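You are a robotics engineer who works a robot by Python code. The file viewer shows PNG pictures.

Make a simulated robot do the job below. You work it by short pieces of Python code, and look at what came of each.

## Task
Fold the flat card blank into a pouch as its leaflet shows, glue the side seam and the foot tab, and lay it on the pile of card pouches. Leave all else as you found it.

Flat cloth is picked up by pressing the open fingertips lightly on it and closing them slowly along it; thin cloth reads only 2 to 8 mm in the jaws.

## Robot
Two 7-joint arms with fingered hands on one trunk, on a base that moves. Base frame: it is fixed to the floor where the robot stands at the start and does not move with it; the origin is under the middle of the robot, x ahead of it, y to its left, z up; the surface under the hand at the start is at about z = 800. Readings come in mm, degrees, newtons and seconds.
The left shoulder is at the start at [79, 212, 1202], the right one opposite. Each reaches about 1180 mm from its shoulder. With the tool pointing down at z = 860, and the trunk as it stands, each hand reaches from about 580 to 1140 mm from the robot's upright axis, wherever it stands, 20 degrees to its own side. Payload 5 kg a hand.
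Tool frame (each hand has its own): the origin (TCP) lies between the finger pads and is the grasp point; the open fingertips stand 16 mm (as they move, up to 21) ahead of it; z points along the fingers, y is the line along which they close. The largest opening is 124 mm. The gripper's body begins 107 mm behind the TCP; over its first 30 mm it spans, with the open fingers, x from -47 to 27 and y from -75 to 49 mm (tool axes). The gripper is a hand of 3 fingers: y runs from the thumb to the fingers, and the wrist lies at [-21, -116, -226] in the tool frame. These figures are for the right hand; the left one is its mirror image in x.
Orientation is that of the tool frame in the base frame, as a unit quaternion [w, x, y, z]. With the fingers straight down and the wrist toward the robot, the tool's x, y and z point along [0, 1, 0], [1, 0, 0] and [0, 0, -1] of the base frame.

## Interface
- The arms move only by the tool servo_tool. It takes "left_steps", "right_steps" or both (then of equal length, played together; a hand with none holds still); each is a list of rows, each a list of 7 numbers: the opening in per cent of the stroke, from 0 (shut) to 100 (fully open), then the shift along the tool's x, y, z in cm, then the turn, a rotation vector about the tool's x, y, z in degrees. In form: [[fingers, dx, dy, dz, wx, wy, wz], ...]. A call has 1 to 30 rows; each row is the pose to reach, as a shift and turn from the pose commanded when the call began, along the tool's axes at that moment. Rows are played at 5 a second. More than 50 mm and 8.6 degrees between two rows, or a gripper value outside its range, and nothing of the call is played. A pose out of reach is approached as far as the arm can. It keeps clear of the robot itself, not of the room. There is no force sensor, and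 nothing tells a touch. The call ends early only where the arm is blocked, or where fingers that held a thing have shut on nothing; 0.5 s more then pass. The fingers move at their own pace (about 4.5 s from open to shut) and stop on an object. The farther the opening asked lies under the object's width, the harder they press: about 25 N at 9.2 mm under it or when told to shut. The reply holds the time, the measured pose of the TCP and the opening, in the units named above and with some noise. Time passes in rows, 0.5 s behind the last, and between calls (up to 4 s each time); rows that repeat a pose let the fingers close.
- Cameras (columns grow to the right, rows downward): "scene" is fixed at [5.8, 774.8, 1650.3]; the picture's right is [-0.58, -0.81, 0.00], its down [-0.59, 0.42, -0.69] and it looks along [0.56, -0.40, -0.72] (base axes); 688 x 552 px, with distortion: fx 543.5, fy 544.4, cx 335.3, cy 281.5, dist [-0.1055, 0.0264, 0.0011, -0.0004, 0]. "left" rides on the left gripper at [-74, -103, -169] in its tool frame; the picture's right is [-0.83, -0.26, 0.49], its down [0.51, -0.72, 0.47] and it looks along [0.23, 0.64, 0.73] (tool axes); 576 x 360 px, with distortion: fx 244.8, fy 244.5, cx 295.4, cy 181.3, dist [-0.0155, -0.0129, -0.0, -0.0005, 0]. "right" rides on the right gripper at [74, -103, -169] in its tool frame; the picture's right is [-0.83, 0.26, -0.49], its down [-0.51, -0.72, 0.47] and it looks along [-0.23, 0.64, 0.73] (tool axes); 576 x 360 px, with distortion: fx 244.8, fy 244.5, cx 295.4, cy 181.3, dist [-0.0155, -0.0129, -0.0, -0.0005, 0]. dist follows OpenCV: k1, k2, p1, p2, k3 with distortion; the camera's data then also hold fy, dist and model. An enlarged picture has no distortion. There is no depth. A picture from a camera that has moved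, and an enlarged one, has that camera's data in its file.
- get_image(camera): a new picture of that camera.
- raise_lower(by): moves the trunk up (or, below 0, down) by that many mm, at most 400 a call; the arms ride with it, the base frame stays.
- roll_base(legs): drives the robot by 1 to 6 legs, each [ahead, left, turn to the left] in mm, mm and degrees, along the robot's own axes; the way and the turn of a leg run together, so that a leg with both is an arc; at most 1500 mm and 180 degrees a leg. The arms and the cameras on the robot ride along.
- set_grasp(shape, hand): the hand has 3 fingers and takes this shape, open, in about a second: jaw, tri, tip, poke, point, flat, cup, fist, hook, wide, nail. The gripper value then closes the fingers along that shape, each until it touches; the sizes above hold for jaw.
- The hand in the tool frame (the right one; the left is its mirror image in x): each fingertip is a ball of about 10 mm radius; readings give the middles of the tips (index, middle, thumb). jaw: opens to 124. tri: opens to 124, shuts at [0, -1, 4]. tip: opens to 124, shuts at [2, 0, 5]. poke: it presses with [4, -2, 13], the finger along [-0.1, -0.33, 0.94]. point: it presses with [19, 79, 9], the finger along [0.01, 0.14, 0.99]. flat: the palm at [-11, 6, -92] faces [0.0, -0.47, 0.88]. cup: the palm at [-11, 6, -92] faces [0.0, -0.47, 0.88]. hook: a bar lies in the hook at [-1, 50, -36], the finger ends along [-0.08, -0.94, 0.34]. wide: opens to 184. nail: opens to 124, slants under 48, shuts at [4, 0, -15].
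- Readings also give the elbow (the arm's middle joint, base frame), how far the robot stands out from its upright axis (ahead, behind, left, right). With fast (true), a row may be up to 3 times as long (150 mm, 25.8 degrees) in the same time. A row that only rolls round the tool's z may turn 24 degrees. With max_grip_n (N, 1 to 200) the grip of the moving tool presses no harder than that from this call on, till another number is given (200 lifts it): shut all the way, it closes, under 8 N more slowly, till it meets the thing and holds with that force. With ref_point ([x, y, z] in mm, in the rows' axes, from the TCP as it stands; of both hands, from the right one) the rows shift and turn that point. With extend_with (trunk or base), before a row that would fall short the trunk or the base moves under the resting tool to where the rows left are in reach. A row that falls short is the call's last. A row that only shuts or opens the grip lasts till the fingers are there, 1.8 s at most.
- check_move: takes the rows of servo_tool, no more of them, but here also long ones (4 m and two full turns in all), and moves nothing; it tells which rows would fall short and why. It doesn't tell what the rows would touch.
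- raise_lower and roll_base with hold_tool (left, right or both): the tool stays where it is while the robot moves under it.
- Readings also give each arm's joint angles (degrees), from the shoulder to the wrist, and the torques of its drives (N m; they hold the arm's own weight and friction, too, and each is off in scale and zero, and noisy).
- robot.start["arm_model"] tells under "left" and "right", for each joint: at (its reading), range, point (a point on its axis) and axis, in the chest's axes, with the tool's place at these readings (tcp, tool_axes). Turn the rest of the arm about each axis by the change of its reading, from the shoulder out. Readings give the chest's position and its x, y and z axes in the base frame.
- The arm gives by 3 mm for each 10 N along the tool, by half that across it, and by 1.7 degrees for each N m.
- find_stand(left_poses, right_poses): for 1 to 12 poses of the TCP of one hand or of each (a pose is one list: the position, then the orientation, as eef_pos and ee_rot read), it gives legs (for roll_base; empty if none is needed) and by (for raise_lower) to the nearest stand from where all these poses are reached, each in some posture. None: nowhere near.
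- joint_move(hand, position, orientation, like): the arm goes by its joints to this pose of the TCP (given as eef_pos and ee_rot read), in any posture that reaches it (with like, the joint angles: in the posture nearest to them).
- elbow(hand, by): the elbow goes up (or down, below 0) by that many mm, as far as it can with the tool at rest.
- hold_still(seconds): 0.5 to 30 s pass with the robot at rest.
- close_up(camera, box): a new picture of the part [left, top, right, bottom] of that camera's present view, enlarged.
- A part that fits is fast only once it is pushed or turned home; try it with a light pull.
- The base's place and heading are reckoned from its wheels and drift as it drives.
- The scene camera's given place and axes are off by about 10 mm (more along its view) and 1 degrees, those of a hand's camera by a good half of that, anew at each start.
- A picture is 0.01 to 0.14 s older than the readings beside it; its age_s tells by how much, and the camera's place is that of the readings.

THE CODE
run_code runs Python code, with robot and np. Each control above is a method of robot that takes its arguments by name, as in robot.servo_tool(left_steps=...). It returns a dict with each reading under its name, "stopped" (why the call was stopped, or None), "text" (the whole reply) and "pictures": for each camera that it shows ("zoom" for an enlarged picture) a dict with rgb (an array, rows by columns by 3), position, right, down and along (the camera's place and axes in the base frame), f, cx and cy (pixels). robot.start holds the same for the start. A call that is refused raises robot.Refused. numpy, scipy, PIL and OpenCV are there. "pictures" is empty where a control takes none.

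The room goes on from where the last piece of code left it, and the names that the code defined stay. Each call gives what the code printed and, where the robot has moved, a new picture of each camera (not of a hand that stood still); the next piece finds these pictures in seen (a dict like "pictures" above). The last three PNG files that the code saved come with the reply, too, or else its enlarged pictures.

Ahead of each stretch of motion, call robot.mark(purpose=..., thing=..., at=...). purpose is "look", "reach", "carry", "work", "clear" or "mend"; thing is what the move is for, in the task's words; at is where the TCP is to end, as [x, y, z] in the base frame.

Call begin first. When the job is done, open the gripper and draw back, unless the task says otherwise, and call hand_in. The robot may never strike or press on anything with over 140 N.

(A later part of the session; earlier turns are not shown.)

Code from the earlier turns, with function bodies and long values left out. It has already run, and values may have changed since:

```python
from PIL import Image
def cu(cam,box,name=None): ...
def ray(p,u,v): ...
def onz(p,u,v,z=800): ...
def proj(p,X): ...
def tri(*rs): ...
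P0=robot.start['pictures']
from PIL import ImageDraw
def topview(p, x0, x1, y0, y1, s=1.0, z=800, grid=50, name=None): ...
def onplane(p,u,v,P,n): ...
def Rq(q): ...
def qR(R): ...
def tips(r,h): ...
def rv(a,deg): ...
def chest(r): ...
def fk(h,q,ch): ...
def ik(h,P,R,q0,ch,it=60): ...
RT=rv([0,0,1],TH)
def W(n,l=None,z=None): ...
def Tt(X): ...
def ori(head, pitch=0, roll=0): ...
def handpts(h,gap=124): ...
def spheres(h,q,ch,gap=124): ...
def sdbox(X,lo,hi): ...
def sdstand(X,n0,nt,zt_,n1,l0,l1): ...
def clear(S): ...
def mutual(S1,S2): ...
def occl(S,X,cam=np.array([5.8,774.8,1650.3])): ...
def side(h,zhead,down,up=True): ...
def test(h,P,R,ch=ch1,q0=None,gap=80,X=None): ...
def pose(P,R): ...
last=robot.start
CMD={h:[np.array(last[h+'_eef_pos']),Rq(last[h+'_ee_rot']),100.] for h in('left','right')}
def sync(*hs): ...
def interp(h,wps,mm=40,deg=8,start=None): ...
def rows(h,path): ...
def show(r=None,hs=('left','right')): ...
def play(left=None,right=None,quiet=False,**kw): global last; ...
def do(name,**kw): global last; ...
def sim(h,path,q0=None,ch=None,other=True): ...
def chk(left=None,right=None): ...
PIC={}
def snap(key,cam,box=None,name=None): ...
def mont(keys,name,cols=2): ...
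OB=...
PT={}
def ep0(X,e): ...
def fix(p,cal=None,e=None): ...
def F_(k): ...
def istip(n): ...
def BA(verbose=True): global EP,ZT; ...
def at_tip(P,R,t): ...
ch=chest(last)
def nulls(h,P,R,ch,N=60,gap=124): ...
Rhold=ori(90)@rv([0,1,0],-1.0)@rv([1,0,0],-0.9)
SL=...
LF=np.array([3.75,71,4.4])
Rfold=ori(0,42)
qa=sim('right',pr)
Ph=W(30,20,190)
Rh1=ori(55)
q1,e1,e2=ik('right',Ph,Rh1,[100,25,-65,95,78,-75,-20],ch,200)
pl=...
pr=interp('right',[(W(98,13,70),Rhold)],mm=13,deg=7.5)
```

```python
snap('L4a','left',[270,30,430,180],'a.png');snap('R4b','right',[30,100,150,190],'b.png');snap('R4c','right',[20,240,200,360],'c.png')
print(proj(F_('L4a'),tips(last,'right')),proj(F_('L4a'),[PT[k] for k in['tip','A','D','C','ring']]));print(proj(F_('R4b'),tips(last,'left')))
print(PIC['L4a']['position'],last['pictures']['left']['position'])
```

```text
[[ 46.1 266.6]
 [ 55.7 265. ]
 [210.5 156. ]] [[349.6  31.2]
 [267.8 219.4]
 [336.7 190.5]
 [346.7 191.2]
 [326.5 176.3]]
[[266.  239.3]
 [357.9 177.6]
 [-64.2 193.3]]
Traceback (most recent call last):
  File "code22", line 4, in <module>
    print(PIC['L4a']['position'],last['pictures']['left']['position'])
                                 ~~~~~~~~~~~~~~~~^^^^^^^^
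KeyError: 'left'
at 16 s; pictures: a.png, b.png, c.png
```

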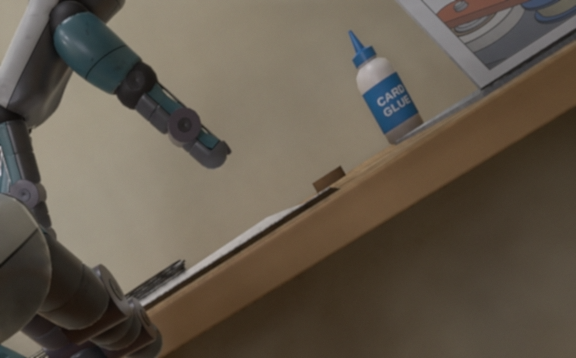

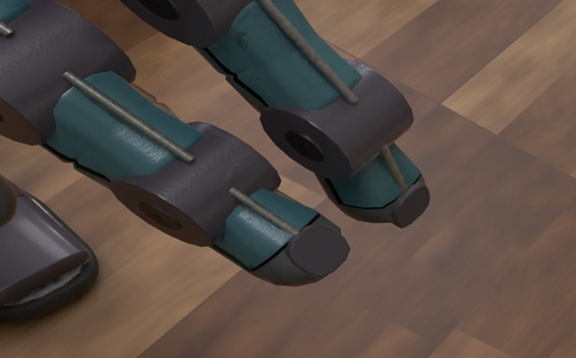

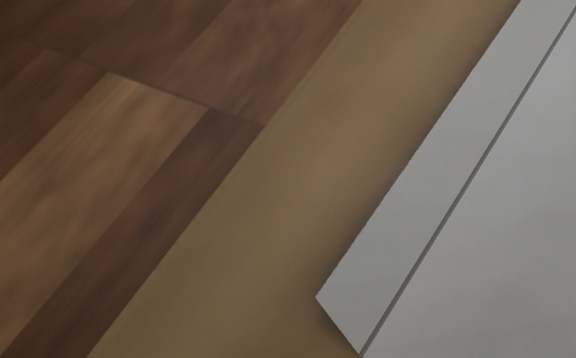

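```python
MOUNT={}
for h in('left','right'):
    p=P0[h];R=Rq(robot.start[h+'_ee_rot']);MOUNT[h]=(R.T@(p['position']-np.array(robot.start[h+'_eef_pos'])),R.T@np.array([p['right'],p['down'],p['along']]).T)
print(MOUNT)
def tool_from(p,h):
    Rc=np.array([p['right'],p['down'],p['along']]).T;R=Rc@MOUNT[h][1].T;return p['position']-R@MOUNT[h][0],R
for k,h in[('L4a','left'),('R4a','right'),('R4b','right'),('R4c','right'),('R2a','right')]: print(k,Tt(tool_from(PIC[k],h)[0]),Tt(PIC[k]['read'][h+'_eef_pos']))
OB['R2a']=dict(A=(297,112),B=(295,164),C=(280,225),D=(272,234),E=(110,183),F=(99,166),G=(82,155),H=(103,129),I=(123,130),J=(135,97),tip=(402,82),ring=(336,103))
OB['R3a']=dict(E=(219,203),F=(257,140),G=(270,90),H=(368,84),I=(394,127),J=(504,87),r1=(352,107.5),r2=(324,110),r3=(294.5,112))
OB['R4a']=dict(E=(126,237),F=(174,230),G=(198,211),H=(264,250),I=(265,282),r1=(245.5,255),r2=(226.5,243.5),r3=(207.5,232))
OB['R4c']=dict(D=(315,297),C=(361,357))
OB['L4a']=dict(tip=(350,32),right2=(211,154),ring=(327,175))
OB['R4b']=dict(left0=(292,243),left1=(383,182))
OB['S4a']=dict(right0=(283,252),right1=(255,240),right2=(371,155))
BA()
print([Tt(onz(F_('R4c'),*uv,ZT)) for uv in[(88,357),(262,127),(361,0)]],[Tt(onz(F_('R4a'),*uv,ZT)) for uv in[(0,224),(172,0)]],[Tt(onz(F_('R3a'),*uv,ZT)) for uv in[(35,0),(81,357)]])
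```

```text
{'left': (array([ -72.3, -104.3, -168.7]), array([[-0.8,  0.5,  0.2],
       [-0.3, -0.7,  0.6],
       [ 0.5,  0.5,  0.7]])), 'right': (array([  75.5, -103.8, -169.9]), array([[-0.8, -0.5, -0.2],
       [ 0.3, -0.7,  0.6],
       [-0.5,  0.5,  0.7]]))}
L4a [-141.3   17.4  -50. ] [-142.7   17.7  -50.8]
R4a [99.  12.5 69.3] [97.4 12.6 70. ]
R4b [99.  12.5 69.3] [97.4 12.6 70. ]
R4c [99.  12.5 69.3] [97.4 12.6 70. ]
R2a [   8.3 -130.4  269. ] [   7.4 -129.   271.2]
cost 46.733101349989866 n 255 outl [('zhr2', 'right2', [2.0, -5.3]), ('zL0t', 'left2', [-0.7, -2.4]), ('R2a', 'A', [-0.3, 2.1]), ('R4b', 'left0', [-2.1, -0.7]), ('R4b', 'left1', [-2.9, -0.6])]
{'scene': [6.36, 12.9, -6.57, 0.19, 0.45, -0.71], 'left': [-5.3, -5.0, 3.02, -0.31, -0.64, -0.21], 'right': [-0.86, 3.76, 1.19, -0.2, -0.02, -0.17]} [-1.4 -1.8  0.1] ZT 800.0986328651269 0.6930212393275876
A [251.8 -75.8   6.6] [1.  0.9 1.1]
B [ 146.5 -105.9    0. ] [1.1 1.2 0.8]
C [  36.  -112.6    0. ] [0.5 0.5 0.7]
D [  18.8 -104.9    3.4] [0.5 0.5 1. ]
E [ 28.2 108.7   4.1] [0.5 0.5 0.9]
F [ 47.3 133.9   0.1] [0.5 0.5 0.7]
G [ 53.9 152.5   4.6] [0.5 0.5 0.8]
H [ 95.2 154.9   4.8] [0.5 0.5 0.8]
I [104.3 137.9   0.2] [0.5 0.5 0.7]
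J [158.7 153.4   4.1] [0.7 0.5 0.9]
d1 [353.6 219.6  19.1] [1.8 1.  1.9]
d4 [352.9 250.7  19.2] [1.7 0.9 1.8]
pc1 [390.9  29.8  16.7] [1.3 1.1 1.3]
pc2 [281.3  24.   15.4] [0.9 0.8 1.1]
r1 [ 87.2 145.7   2.5] [0.5 0.5 0.8]
r2 [ 75.3 145.    2.3] [0.5 0.5 0.8]
r3 [ 63.1 144.3   2.5] [0.5 0.5 0.8]
ring [ 320.5 -151.1   11.3] [1.  0.8 0.8]
tBL [  41.9 -203.4    4.1] [0.8 0.8 1.5]
tTL [ 191.1 -200.2  265.1] [1.1 0.9 1.3]
tip [ 353.7 -245.7  124.5] [1.  0.8 0.8]
[array([ -15. , -125.9,    0.1]), array([-17. , -76.2,   0.1]), array([-18. , -37.3,   0.1])] [array([-20.8,  79.9,   0.1]), array([-27.9, 320.5,   0.1])] [array([-24.7, 191. ,   0.1]), array([-20.6,  62. ,   0.1])]
at 16 s; pictures: none, as the robot has not moved
```

```python
for h,s in(('left',-1),('right',1)): MOUNT[h]=(np.array([74.*s,-103,-169]),MOUNT[h][1])
edge=lambda l:-18.7-0.029*l
def force(h,ra,rb):
    p,R,pts,ax=fk(h,rb[h+'_joint angles'],chest(rb));J=np.cross(ax,(p-pts)/1000)
    dt=np.array(rb[h+'_joint torques'])-np.array(ra[h+'_joint torques']);w=np.array([1,1,1,1,3,3,3.])
    return -np.linalg.lstsq(J*w[:,None],dt*w,rcond=None)[0]@RT
r0=last
robot.mark(purpose='reach',thing='card blank',at=W(90,-5,10).tolist())
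pr=interp('right',[(W(90,-5,22),None,None,20),(W(90,-5,10),None,None,4)]);sim('right',pr)
r=play(right=pr);print(force('right',r0,r),r['right_fingertips'])
snap('L5a','left',[250,80,390,190],'a.png');p=snap('R5a','right');print(Tt(tool_from(p,'right')[0]))
```

```text
sim right 6 rows err 0 q [ 90.2  23.6 -62.5  78.6  91.9 -76.  -59. ] {'table': (-3, 5), 'taper': (20, 2)}
TEXT ["right joints allow a turn about the tool's z of: [210.0, -120.0]"]
t 17.4 stopped None
  right tcp [89.2 -5.  14. ] dev [-0.8 -0.   4. ] [ 0.4 -0.1  0.1] gap 123.3 tips [[79.9, 65.9, 11.1], [105.1, 66.7, 11.2], [89.4, -76.3, 10.1]]
     q [ 90.3  23.7 -62.3  78.7  92.2 -76.  -59. ] tq [31.64, 2.91, 14.11, 4.56, 0.68, -0.19, -0.23] elb [-280.2 -342.   193.8]
[ 0.2 -1.   6.1] [[9.2, 70.8, 4.3], [-16.0, 71.6, 4.7], [0.0, -71.4, 2.3]]
[89.4 -6.7 13.2]
at 17 s; pictures: scene, right, a.png
```

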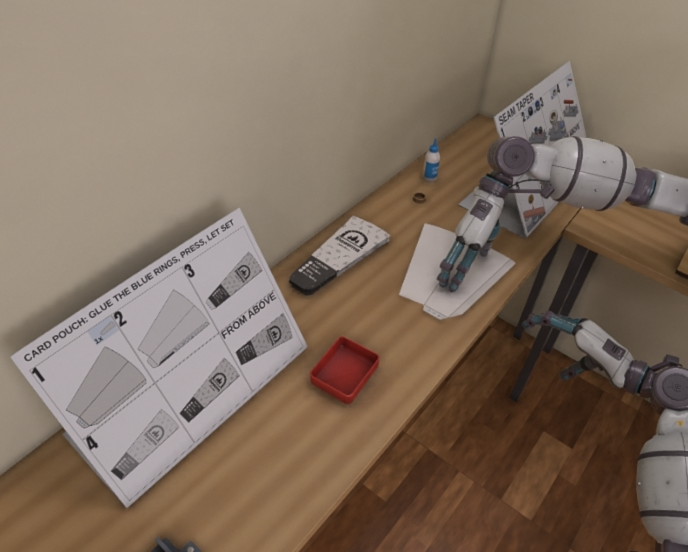

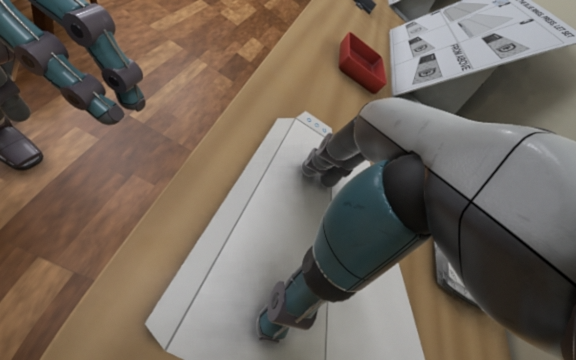

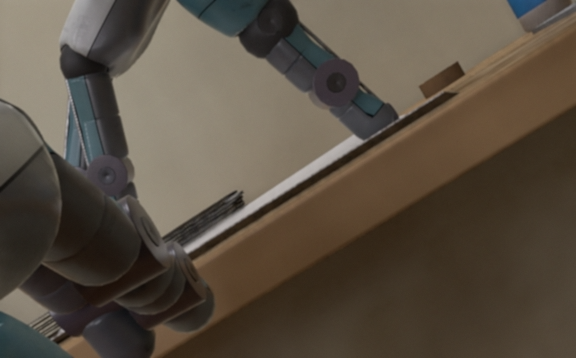

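```python
def rigid(h,piv,shift,deg):
    Rz=rv([0,0,1],deg);return piv+Rz@(CMD[h][0]-piv)+RT@np.array(shift,float),Rz@CMD[h][1]
P,R=rigid('right',W(41,-5,0),[-63,0,0],4.3)
robot.mark(purpose='work',thing='card blank',at=P.tolist())
r=play(right=interp('right',[(P,R)],mm=8))
snap('R6a','right',[110,90,350,240],'a.png');snap('R6b','right',[90,250,266,360],'b.png');snap('S6a','scene',[420,230,580,370],'c.png')
```

```text
TEXT ["right joints allow a turn about the tool's z of: [140.0, -130.0]"]
t 19.4 stopped None
  right tcp [27.  -2.  13.2] dev [ 0.1 -0.7  3.2] [ 0.8 -0.2  0.1] gap 117.6 tips [[12.4, 68.0, 10.7], [36.0, 71.3, 10.3], [31.1, -75.3, 9.2]]
     q [ 87.   28.4 -61.8  89.6  92.3 -76.6 -57.3] tq [29.19, 4.46, 14.17, 4.61, 0.5, -0.83, -0.17] elb [-310.8 -368.4  179.1]
at 20 s; pictures: scene, right, a.png, b.png, c.png
```

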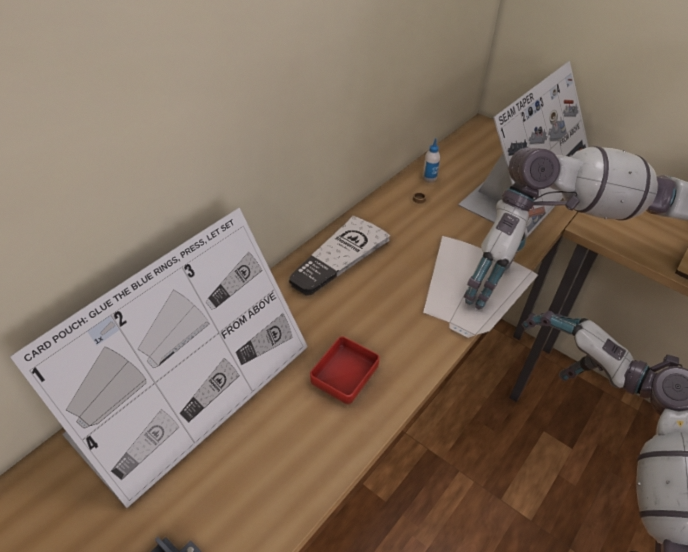

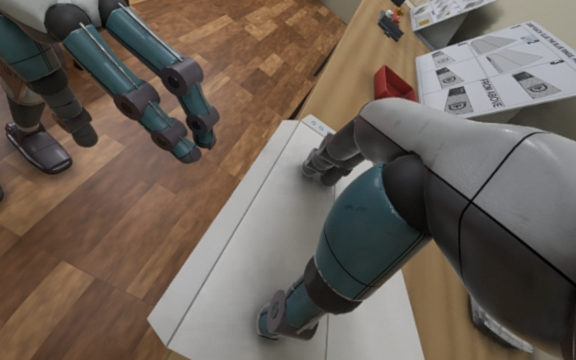

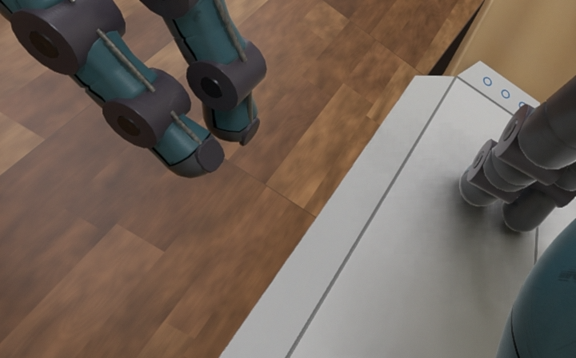

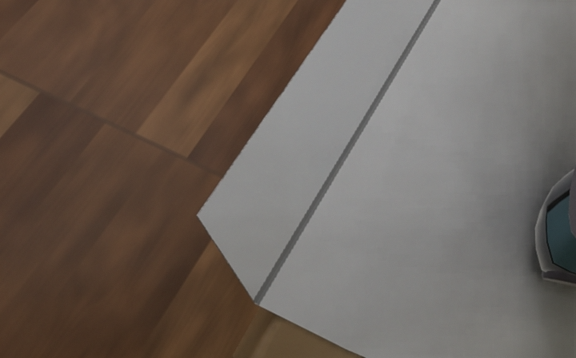

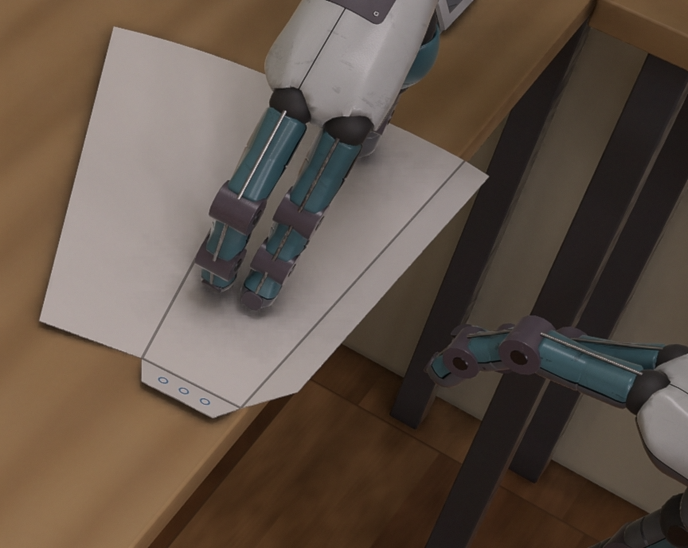

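```python
def Z(k,u,v,z=0): return Tt(onz(F_(k),u,v,800+z))
def TR(*a):
    X,e=tri(*[ray(F_(k),u,v) for k,u,v in a]);return Tt(X),np.round(e,1)
print('C',Z('R6b',256,303),Z('S6a',465,161),'F',Z('R6a',455,76),Z('S6a',241,408))
print('D',TR(('R6b',197,215),('S6a',488,176)),'E',TR(('R6a',415,75),('S6a',300,392)))
print('edge R6b',Z('R6b',225,357),Z('R6b',250,357),'R6a',Z('R6a',486,0),Z('R6a',443,75),'S',Z('S6a',138,547),Z('S6a',236,412),Z('S6a',585,5),'low',Z('S6a',150,547,-30))
print('A',Z('S6a',113,27,7),'J',Z('S6a',39,321,4),'I',Z('S6a',143,359))
print(proj(F_('R6a'),tips(last,'left')),Tt(tips(last,'left')))
snap('R6c','right',[250,70,346,130],'a.png');snap('S6b','scene',[420,300,510,372],'b.png');snap('L6a','left',[270,60,430,190],'c.png')
```

```text
C [ -19.7 -111.8    0. ] [ -20.6 -110.9    0. ] F [-19.5 136.8   0. ] [-19.2 135.7   0. ]
D (array([ -37.1, -104.7,    3.5]), array([0., 0.])) E (array([-37.3, 109.9,   4.8]), array([0.5, 0.5]))
edge R6b [ -19.5 -119.9    0. ] [ -15.8 -118.6    0. ] R6a [-27.1 221.6   0. ] [-25. 131.   0.] S [-26.9 245.    0. ] [-18.6 139.7  -0. ] [ -11.5 -290.6    0. ] low [-23.7 220.  -30. ]
A [193.9 -64.7   7. ] J [ 91.7 160.1   4. ] I [ 37.  141.9   0. ]
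[[186.9 147.7]
 [229.7 114. ]
 [-57.7 112.3]] [[ -88.     9.2   -6.3]
 [ -86.2   33.7   -6.7]
 [-195.7   17.4 -100.2]]
at 23 s; pictures: a.png, b.png, c.png
```

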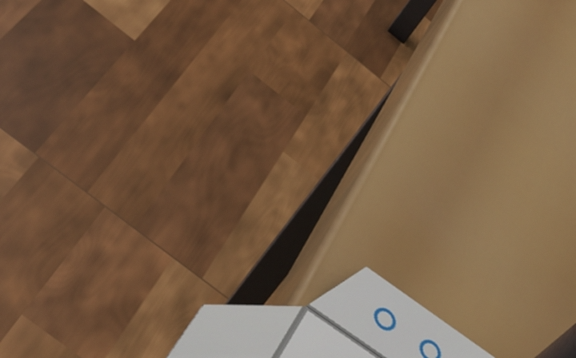

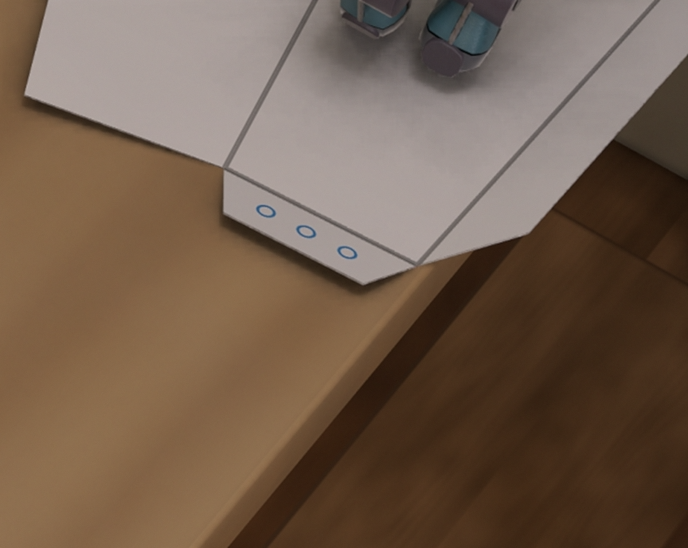

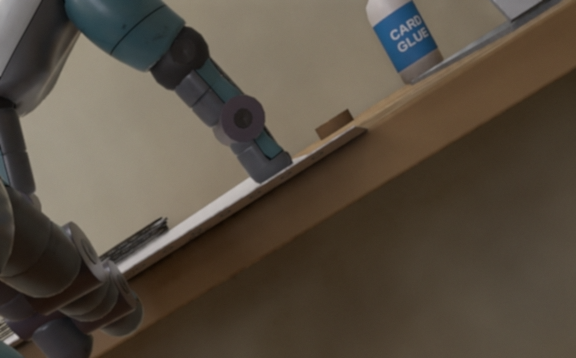

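```python
HN=-19.6;LC=10
def lf(x,z,l=LC,R=None,g=None,mm=None):
    R=Rfold if R is None else R
    w=(at_tip(W(HN-x,l,z),R,LF),R,g); return w+(mm,) if mm else w
def arc(phi,d): return d*np.cos(np.radians(phi)),d*np.sin(np.radians(phi))
w=[lf(24,-15,mm=16),lf(15,-13,mm=5),lf(14.5,-7),lf(15.5,-1)]+[lf(*arc(p,d)) for p,d in[(15,17.5),(30,18.5),(45,19),(60,19),(72,19)]]
pl=interp('left',w);sim('left',pl)
robot.mark(purpose='work',thing='side seam flap',at=pl[-1][0].tolist())
r0=last;r=play(left=pl);show(r,['right']);print(force('left',r0,r))
snap('R7a','right',[110,90,350,360],'a.png');snap('S7a','scene',[420,230,580,370],'b.png')
```

```text
sim left 12 rows err 0 q [ 23.1   9.1 -41.9 123.8 -62.5 -64.9  58.4] {'table': (5, 5), 'other': (35, 11)}
TEXT ["left joints allow a turn about the tool's z of: [330.0, -30.0]"]
t 26.1 stopped None
  left tcp [-82.3   5.1 -24.8] dev [-1.1 -1.1  1.4] [-0.2  0.1 -0.2] gap 124.0 tips [[-27.3, -3.4, 19.7], [-25.5, 21.1, 19.3], [-134.9, 4.8, -74.2]]
     q [ 25.4  11.6 -44.2 124.  -61.3 -67.8  60.1] tq [14.89, -2.26, -1.04, 15.72, -0.7, 0.76, 0.06] elb [-530.2  394.7  -68.9]
t 26.1 stopped None
  right tcp [26.3 -3.  14.6] dev [-0.5 -1.7  4.6] [ 0.3 -0.3 -0.1] gap 113.4 tips [[12.1, 67.0, 11.6], [37.3, 69.9, 11.6], [29.9, -70.0, 10.8]]
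     q [ 87.5  28.6 -62.6  89.9  92.3 -76.3 -57. ] tq [27.08, 4.85, 12.13, 3.59, 0.28, -0.89, -0.17] elb [-311.1 -371.5  182.7]
[-11.5   2.5   0.6]
at 27 s; pictures: scene, left, a.png, b.png
```

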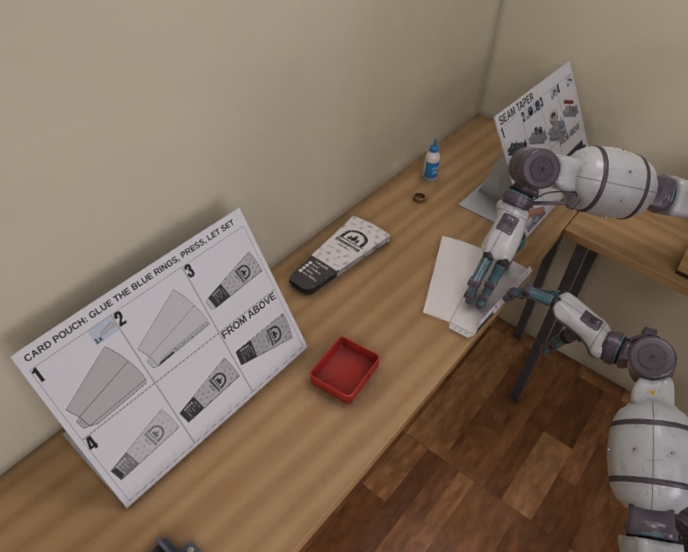

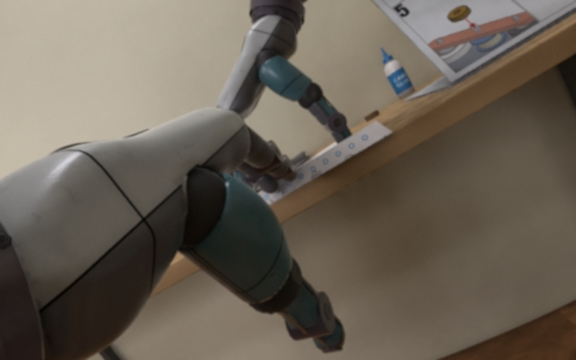

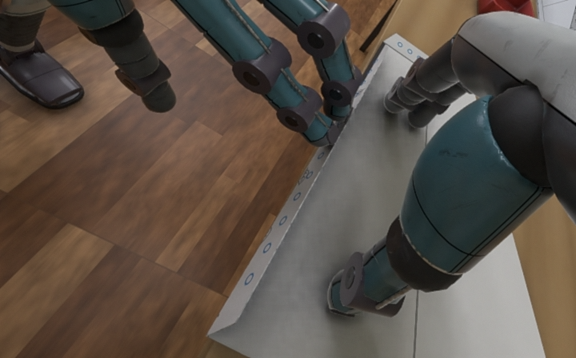

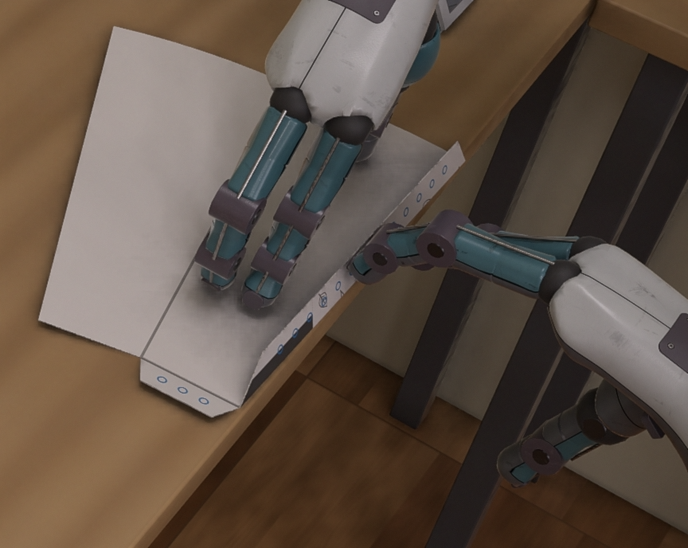

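```python
HN=-18.8
w=[lf(*arc(p,d)) for p,d in[(84,17),(97,16.3),(110,16),(122,15.7),(132,15)]]+[lf(-9.5,8.5),lf(-9,6),lf(-9,4.5),lf(-9,4.5),lf(-9,4.5)]
pl=interp('left',w)
robot.mark(purpose='work',thing='side seam flap',at=pl[-1][0].tolist())
r0=last;r=play(left=pl);show(r,['right']);print(force('left',r0,r),r['left_fingertips'],r['right_fingertips'])
snap('R8a','right',[110,90,350,360],'a.png');snap('S8a','scene',[440,250,550,345],'b.png');snap('L8a','left',[260,100,410,200],'c.png')
```

```text
TEXT ["left joints allow a turn about the tool's z of: [330.0, -130.0]"]
t 29.1 stopped None
  left tcp [-65.7   5.7 -37.7] dev [-0.2 -0.6  2. ] [-0.4 -0.7 -0.3] gap 123.3 tips [[-10.2, -2.1, 8.3], [-8.3, 21.2, 8.1], [-117.7, 5.2, -87.8]]
     q [ 26.1  11.6 -43.1 121.5 -61.4 -65.9  62. ] tq [12.2, -1.39, -0.93, 12.52, 0.59, 0.4, -0.03] elb [-522.5  392.9  -75.4]
t 29.1 stopped None
  right tcp [26.3 -2.7 14.5] dev [-0.6 -1.3  4.5] [ 0.3 -0.4 -0. ] gap 112.3 tips [[11.9, 67.3, 11.4], [36.8, 70.4, 11.2], [30.3, -70.4, 11.1]]
     q [ 87.5  28.5 -62.6  89.8  92.3 -76.2 -57. ] tq [27.3, 5.81, 11.27, 2.83, 0.49, -0.89, -0.24] elb [-311.1 -371.5  182.7]
[-1.7  1.2  6.2] [[-7.8, 72.0, 3.9], [15.5, 73.3, 5.2], [-0.4, -72.2, 1.6]] [[9.2, 70.8, 4.3], [-15.8, 72.0, 5.2], [1.1, -67.9, 2.0]]
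at 30 s; pictures: scene, left, a.png, b.png, c.png
```

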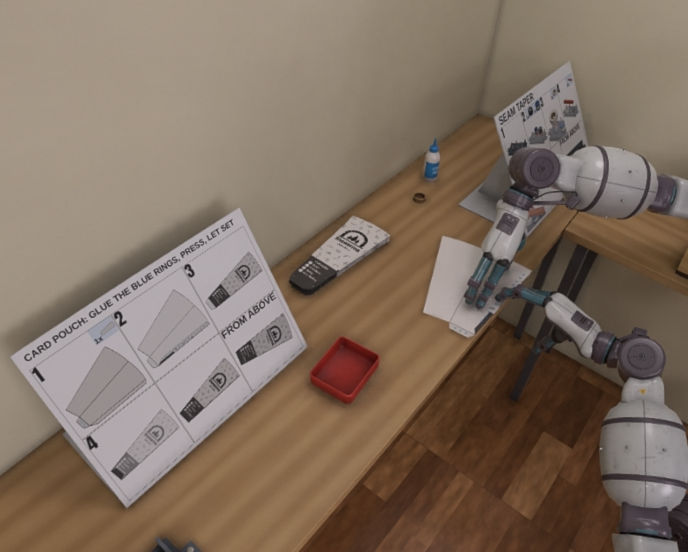

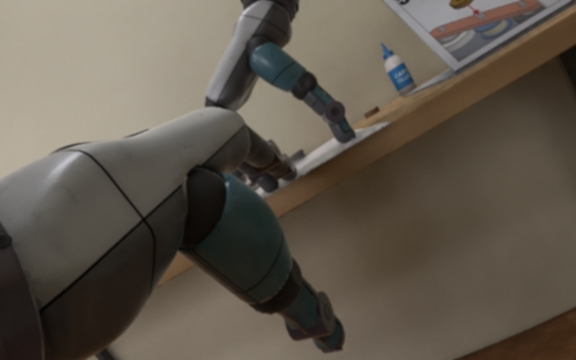

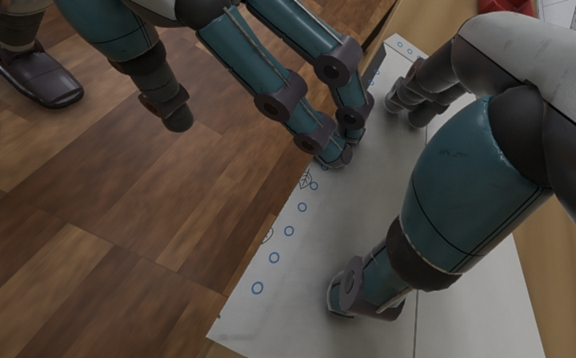

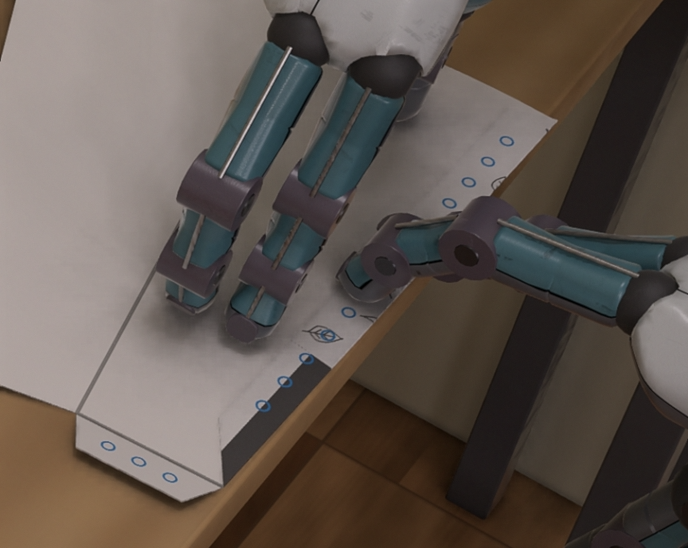

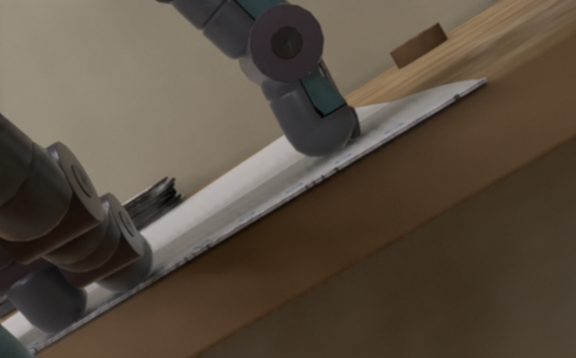

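```python
r0=last;r=play(left=interp('left',[lf(-9,1.5),lf(-9,-1.5),lf(-9,-1.5)]));print(force('left',r0,r),r['left_fingertips'])
pl=interp('left',[lf(-9,14,mm=6),lf(6,38,mm=12)])
robot.mark(purpose='clear',thing='side seam flap',at=pl[-1][0].tolist())
r=play(left=pl)
snap('R9a','right',[110,90,350,360],'a.png');snap('S9a','scene',[440,250,550,345],'b.png');snap('R9b','right',[120,250,280,360],'c.png')
```

```text
TEXT ["left joints allow a turn about the tool's z of: [330.0, -40.0]"]
t 33.0 stopped None
  left tcp [-64.9   6.9 -37. ] dev [0.6 0.7 8.7] [-0.3 -1.7 -0.2] gap 121.3 tips [[-12.1, -2.6, 8.8], [-9.9, 22.3, 8.9], [-116.0, 6.4, -88.1]]
     q [ 26.3  12.3 -43.5 121.1 -62.5 -65.6  63.5] tq [1.22, 0.38, -2.48, 5.21, 2.48, -0.97, -0.23] elb [-521.8  399.1  -72.7]
[ 5.9 -1.8 11.8] [[-9.6, 69.8, 3.5], [15.3, 71.5, 4.8], [-0.4, -72.2, 1.6]]
TEXT ["left joints allow a turn about the tool's z of: [330.0, -110.0]"]
t 34.9 stopped None
  left tcp [-79.3   6.5  -6.4] dev [ 1.2  0.2 -0.2] [-0.2  0.1 -0.2] gap 118.5 tips [[-25.1, -3.2, 37.7], [-22.3, 22.7, 38.4], [-132.0, 6.1, -55.8]]
     q [ 28.8  13.5 -46.7 125.9 -59.  -72.3  59.4] tq [16.97, -2.84, -0.28, 15.7, -0.67, 0.88, 0.06] elb [-499.5  400.4  -70.4]
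at 36 s; pictures: scene, left, a.png, b.png, c.png
```

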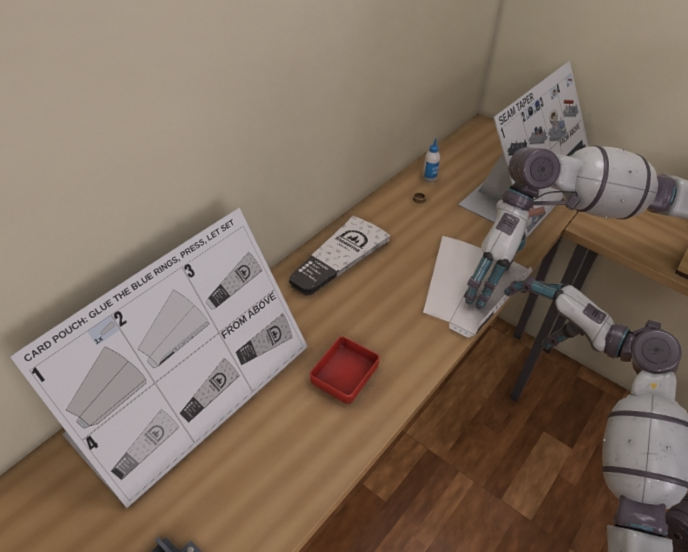

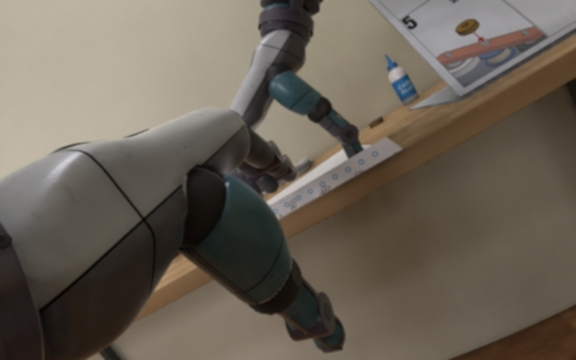

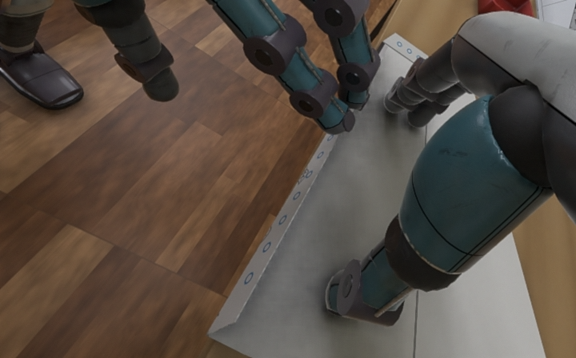

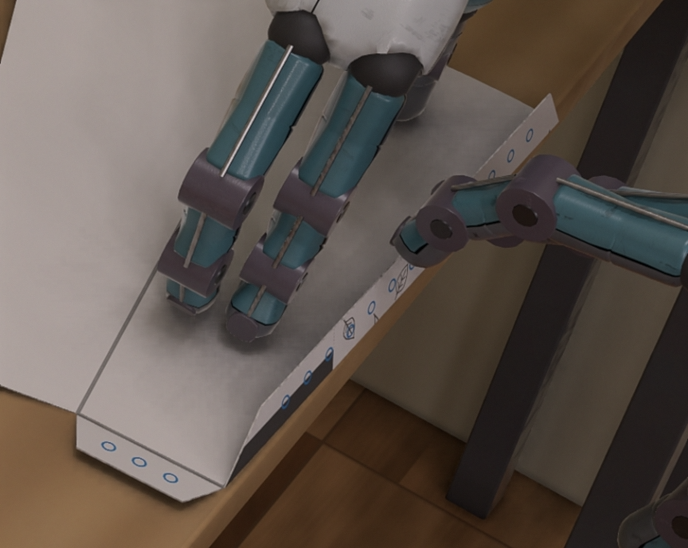

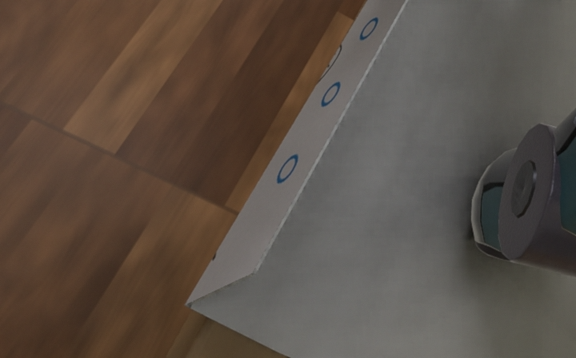

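```python
print('D',TR(('R9b',256,272),('S9a',551,93)),'C',Z('R9b',185,305),Z('S9a',556,120))
print('ring flat',[Z('S8a',*uv,1) for uv in[(507,141),(488,161),(469,182),(449,203),(348,312),(328,335),(307,358),(285,382),(263,406)]])
print([Z('R8a',*uv,1) for uv in[(257,288),(274,258),(289,231),(302,207),(314,186)]])
snap('R9c','right',[120,250,280,360],'a.png');snap('L9a','left',[260,110,420,230],'b.png')
```

```text
D (array([ -15.1, -105.1,   16.7]), array([0.6, 0.6])) C [ -19.9 -112.3    0. ] [ -19.8 -111.3    0. ]
ring flat [array([-11.3, -86.6,   1. ]), array([-11. , -71.7,   1. ]), array([-11. , -56.4,   1. ]), array([-10.7, -41.2,   1. ]), array([-10. ,  34.3,   1. ]), array([-10.2,  49.2,   1. ]), array([-10.2,  64.2,   1. ]), array([-10.1,  79.7,   1. ]), array([-10. ,  94.9,   1. ])]
[array([-10.2, -88.3,   1. ]), array([-10. , -73.4,   1. ]), array([ -9.8, -58.2,   1. ]), array([ -9.9, -43.1,   1. ]), array([ -9.6, -28.1,   1. ])]
at 38 s; pictures: a.png, b.png
```

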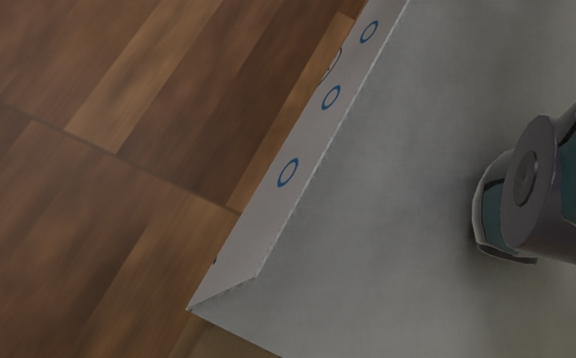

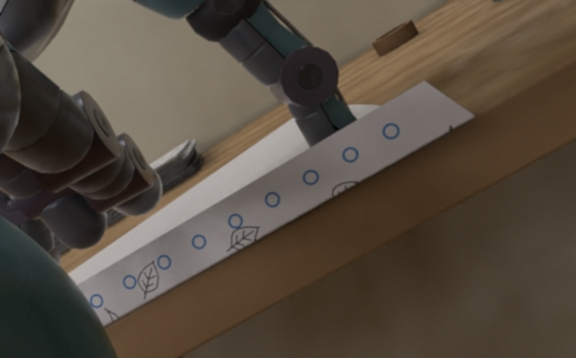

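```python
HN=-19.6
pl=interp('left',[lf(4,22,28,mm=14),lf(-2,16,28),lf(-6.5,12,28),lf(-7,7.5,28),lf(-6.5,3.5,28),lf(-6.5,3.5,-85,mm=9)])
robot.mark(purpose='work',thing='side seam flap',at=pl[-1][0].tolist())
r0=last;r=play(left=pl);print(force('left',r0,r),r['left_fingertips']);show(r,['right'])
snap('S10a','scene',[440,250,550,345],'a.png')
pl=interp('left',[lf(-6.5,13,-83,mm=5),lf(6,36,-83,mm=13)])
robot.mark(purpose='clear',thing='side seam flap',at=pl[-1][0].tolist())
r=play(left=pl)
snap('S10b','scene',[440,250,550,345],'b.png');snap('R10b','right',[110,90,350,360],'c.png')
```

```text
TEXT ["left joints allow a turn about the tool's z of: [180.0, -80.0]"]
t 42.2 stopped None
  left tcp [-69.8 -85.5 -35.2] dev [-1.   3.2  5.5] [-0.7 -1.2  0.5] gap 121.5 tips [[-16.4, -90.9, 8.4], [-15.7, -69.6, 8.0], [-122.2, -86.6, -86.6]]
     q [ 32.5   4.2 -50.2 112.4 -66.2 -71.3  64.6] tq [11.13, -7.27, -3.86, 8.21, 2.57, 1.06, -0.04] elb [-487.8  317.4  -75.9]
[ 0.7  8.7 11.5] [[-6.4, 68.7, 4.8], [14.9, 69.2, 5.5], [0.0, -73.4, 1.5]]
t 42.2 stopped None
  right tcp [26.  -3.  14.2] dev [-0.9 -1.7  4.2] [ 0.7 -0.3 -0.2] gap 111.8 tips [[11.9, 67.1, 11.6], [35.3, 69.3, 11.6], [31.3, -71.7, 10.8]]
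     q [ 87.3  28.7 -62.5  89.8  92.5 -76.1 -57.1] tq [29.18, 3.96, 12.13, 4.66, 0.78, -0.33, -0.22] elb [-311.9 -372.   182.8]
TEXT ["left joints allow a turn about the tool's z of: [190.0, -70.0]"]
t 44.0 stopped None
  left tcp [-82.  -86.6  -8. ] dev [-0.7  0.2  0.2] [-0.2  0.1 -0.3] gap 117.4 tips [[-26.7, -95.6, 37.4], [-24.9, -71.3, 37.1], [-134.3, -86.4, -57.3]]
     q [ 32.5   3.5 -50.6 116.5 -63.9 -73.4  59.3] tq [19.73, -8.33, -0.86, 15.52, -0.69, 0.9, 0.1] elb [-491.8  313.7  -75.7]
at 45 s; pictures: scene, left, a.png, b.png, c.png
```

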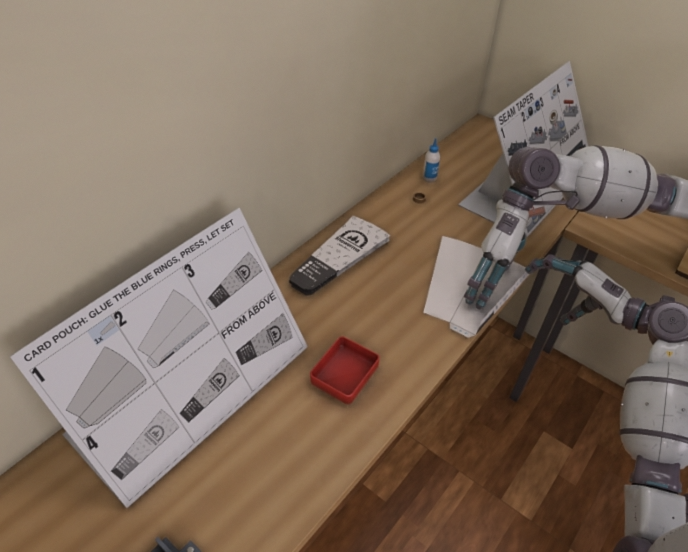

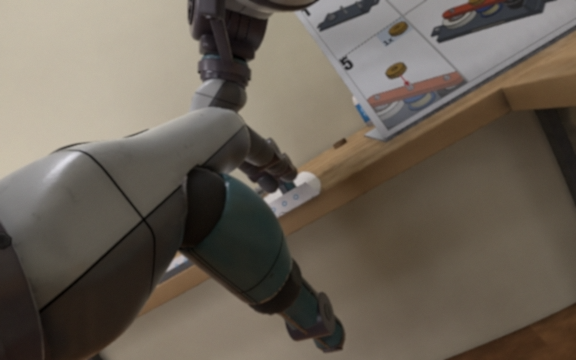

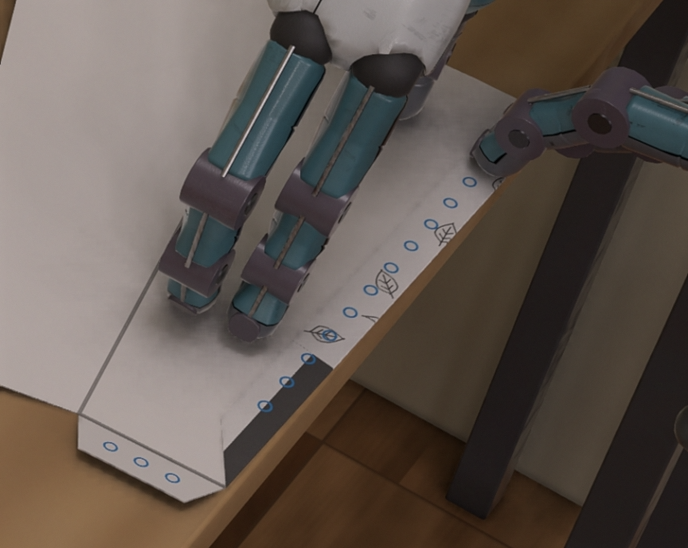

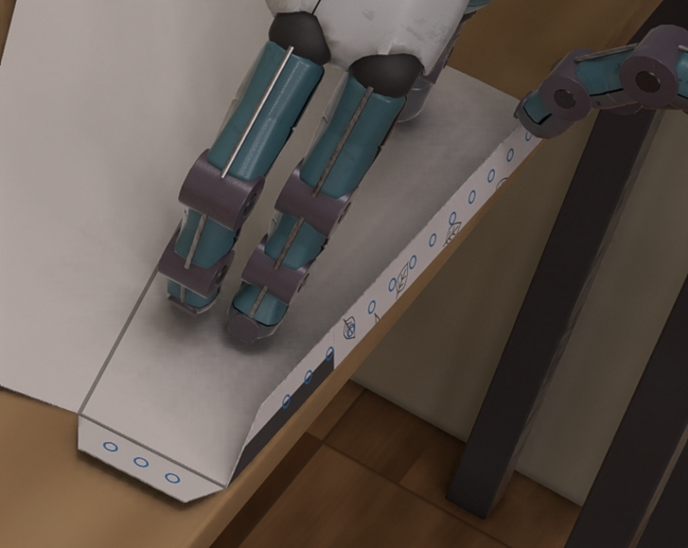

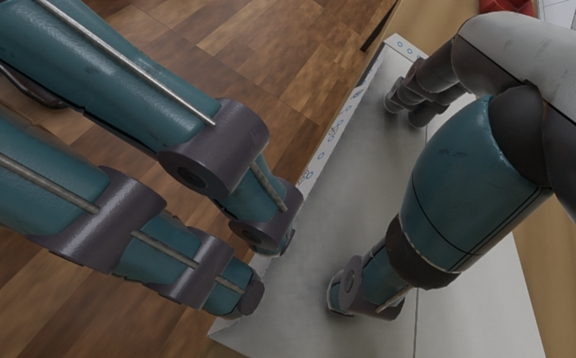

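```python
RI=np.array([9.2,70.8,4.3]);RM=np.array([-16,71.6,4.7])
pl=interp('left',[lf(8,32,0,mm=25),lf(4,22,28,mm=16),lf(-2,16,28),lf(-6.5,12,28),lf(-8,8,28),lf(-8,6,28)])
ql=sim('left',pl)
Rflap=ori(25,28,-4);print(np.array([RI,RM,[0,-71,2]])@Rflap.T@RT)
Pf=at_tip(W(-8.5,-103,11.5),Rflap,RI)
pr=interp('right',[(CMD['right'][0]+RT@[0,-2,16],None,None,8),(W(10,-60,50),ori(72,4)),(W(-55,-130,25),ori(40,20,-3)),(Pf+[0,0,14],Rflap,None,14)],mm=30,deg=7.5)
ch=chest(last);SL=spheres('left',ql,ch);q=last['right_joint angles']
for P,R,g in pr:
    q,e1,e2=ik('right',P,R,q,ch);S=spheres('right',q,ch);print(q,round(e1),Tt(fk('right',q,ch)[2][3]),{k:v for k,v in clear(S).items() if v<90},mutual(S,SL))
print('bottle',[TR(('zg',*a),('zr',*b)) for a,b in[((348,59),(423,77))]])
p=F_('zg');d=np.linalg.norm(PT['tip']-p['position']);print(p['f'],d)
I=Image.fromarray(p['rgb']);dr=ImageDraw.Draw(I)
for z,rr in[(2,18),(15,18),(60,18),(75,18),(90,11),(100,11)]:
    c=[W(353.7+rr*np.cos(a),-245.7+rr*np.sin(a),z) for a in np.linspace(0,6.3,40)];dr.line([tuple(x) for x in proj(p,c)],fill='yellow')
I.save('a.png')
```

```text
sim left 10 rows err 0 q [ 27.5  15.8 -44.8 123.2 -59.1 -69.1  63.5] {'table': (-2, 9), 'other': (10, 8)}
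[[ 53.7  37.5  28.7]
 [ 65.2  15.   30.5]
 [-54.9 -28.3 -35. ]]
[ 87.8  28.3 -62.7  89.5  92.4 -76.8 -56.8] 0 [-307.7 -370.7  184.8] {'table': 2, 'taper': 51} 15
[ 88.1  28.4 -62.5  89.7  92.6 -77.1 -56.5] 0 [-307.  -371.6  186.9] {'table': 7, 'taper': 54} 16
[ 88.4  28.5 -62.4  90.   92.8 -77.4 -56.2] 0 [-306.4 -372.5  189.1] {'table': 12, 'taper': 57} 17
[ 87.5  31.2 -61.4  92.7  92.  -74.8 -51.4] 0 [-322.2 -390.   189.4] {'table': 17, 'taper': 56} 15
[ 86.7  33.9 -60.5  95.4  91.  -72.2 -46.4] 0 [-338.4 -406.7  190.5] {'table': 22, 'taper': 59} 19
[ 85.9  36.5 -59.7  98.1  89.7 -69.6 -41.3] 0 [-355.  -422.4  192.3] {'table': 27, 'taper': 71} 27
[ 85.1  39.1 -58.9 100.6  88.2 -67.2 -36. ] 0 [-371.7 -437.2  194.9] {'table': 32, 'taper': 77} 34
[ 81.9  43.6 -57.8 105.5  85.2 -60.7 -31. ] 0 [-407.5 -459.4  191.3] {'table': 27, 'taper': 83} 33
[ 78.5  47.9 -56.9 110.   81.4 -54.  -25.4] 0 [-443.9 -478.7  190.4] {'table': 32} 38
[ 74.9  52.  -56.1 114.1  76.4 -47.3 -18.8] 0 [-480.  -495.1  192.2] {'table': 38, 'wallR': 84} 48
[ 71.1  55.9 -55.4 117.9  69.5 -40.7 -10.7] 0 [-515.1 -508.4  196. ] {'table': 37, 'wallR': 71} 61
[ 66.6  59.4 -54.1 121.2  60.  -34.9  -0.3] 0 [-548.7 -518.2  199.8] {'table': 36, 'wallR': 61, 'taper': 88} 77
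[ 62.2  59.9 -52.6 122.9  48.1 -32.   10.1] 0 [-566.  -516.7  190.5] {'table': 30, 'wallR': 63, 'taper': 83} 83
[ 56.8  59.5 -49.8 124.3  35.3 -30.8  20.7] 0 [-583.8 -511.1  175.2] {'table': 23, 'wallR': 68, 'taper': 78} 90
[ 50.7  58.1 -46.1 125.3  22.8 -30.8  30.3] 0 [-602.7 -501.1  154.7] {'table': 17, 'side': 72, 'wallR': 78, 'taper': 73} 72
bottle [(array([ 353.5, -245.6,  124.9]), array([0.2, 0.2]))]
3626.3 1430.5794677450438
at 45 s; pictures: a.png
```

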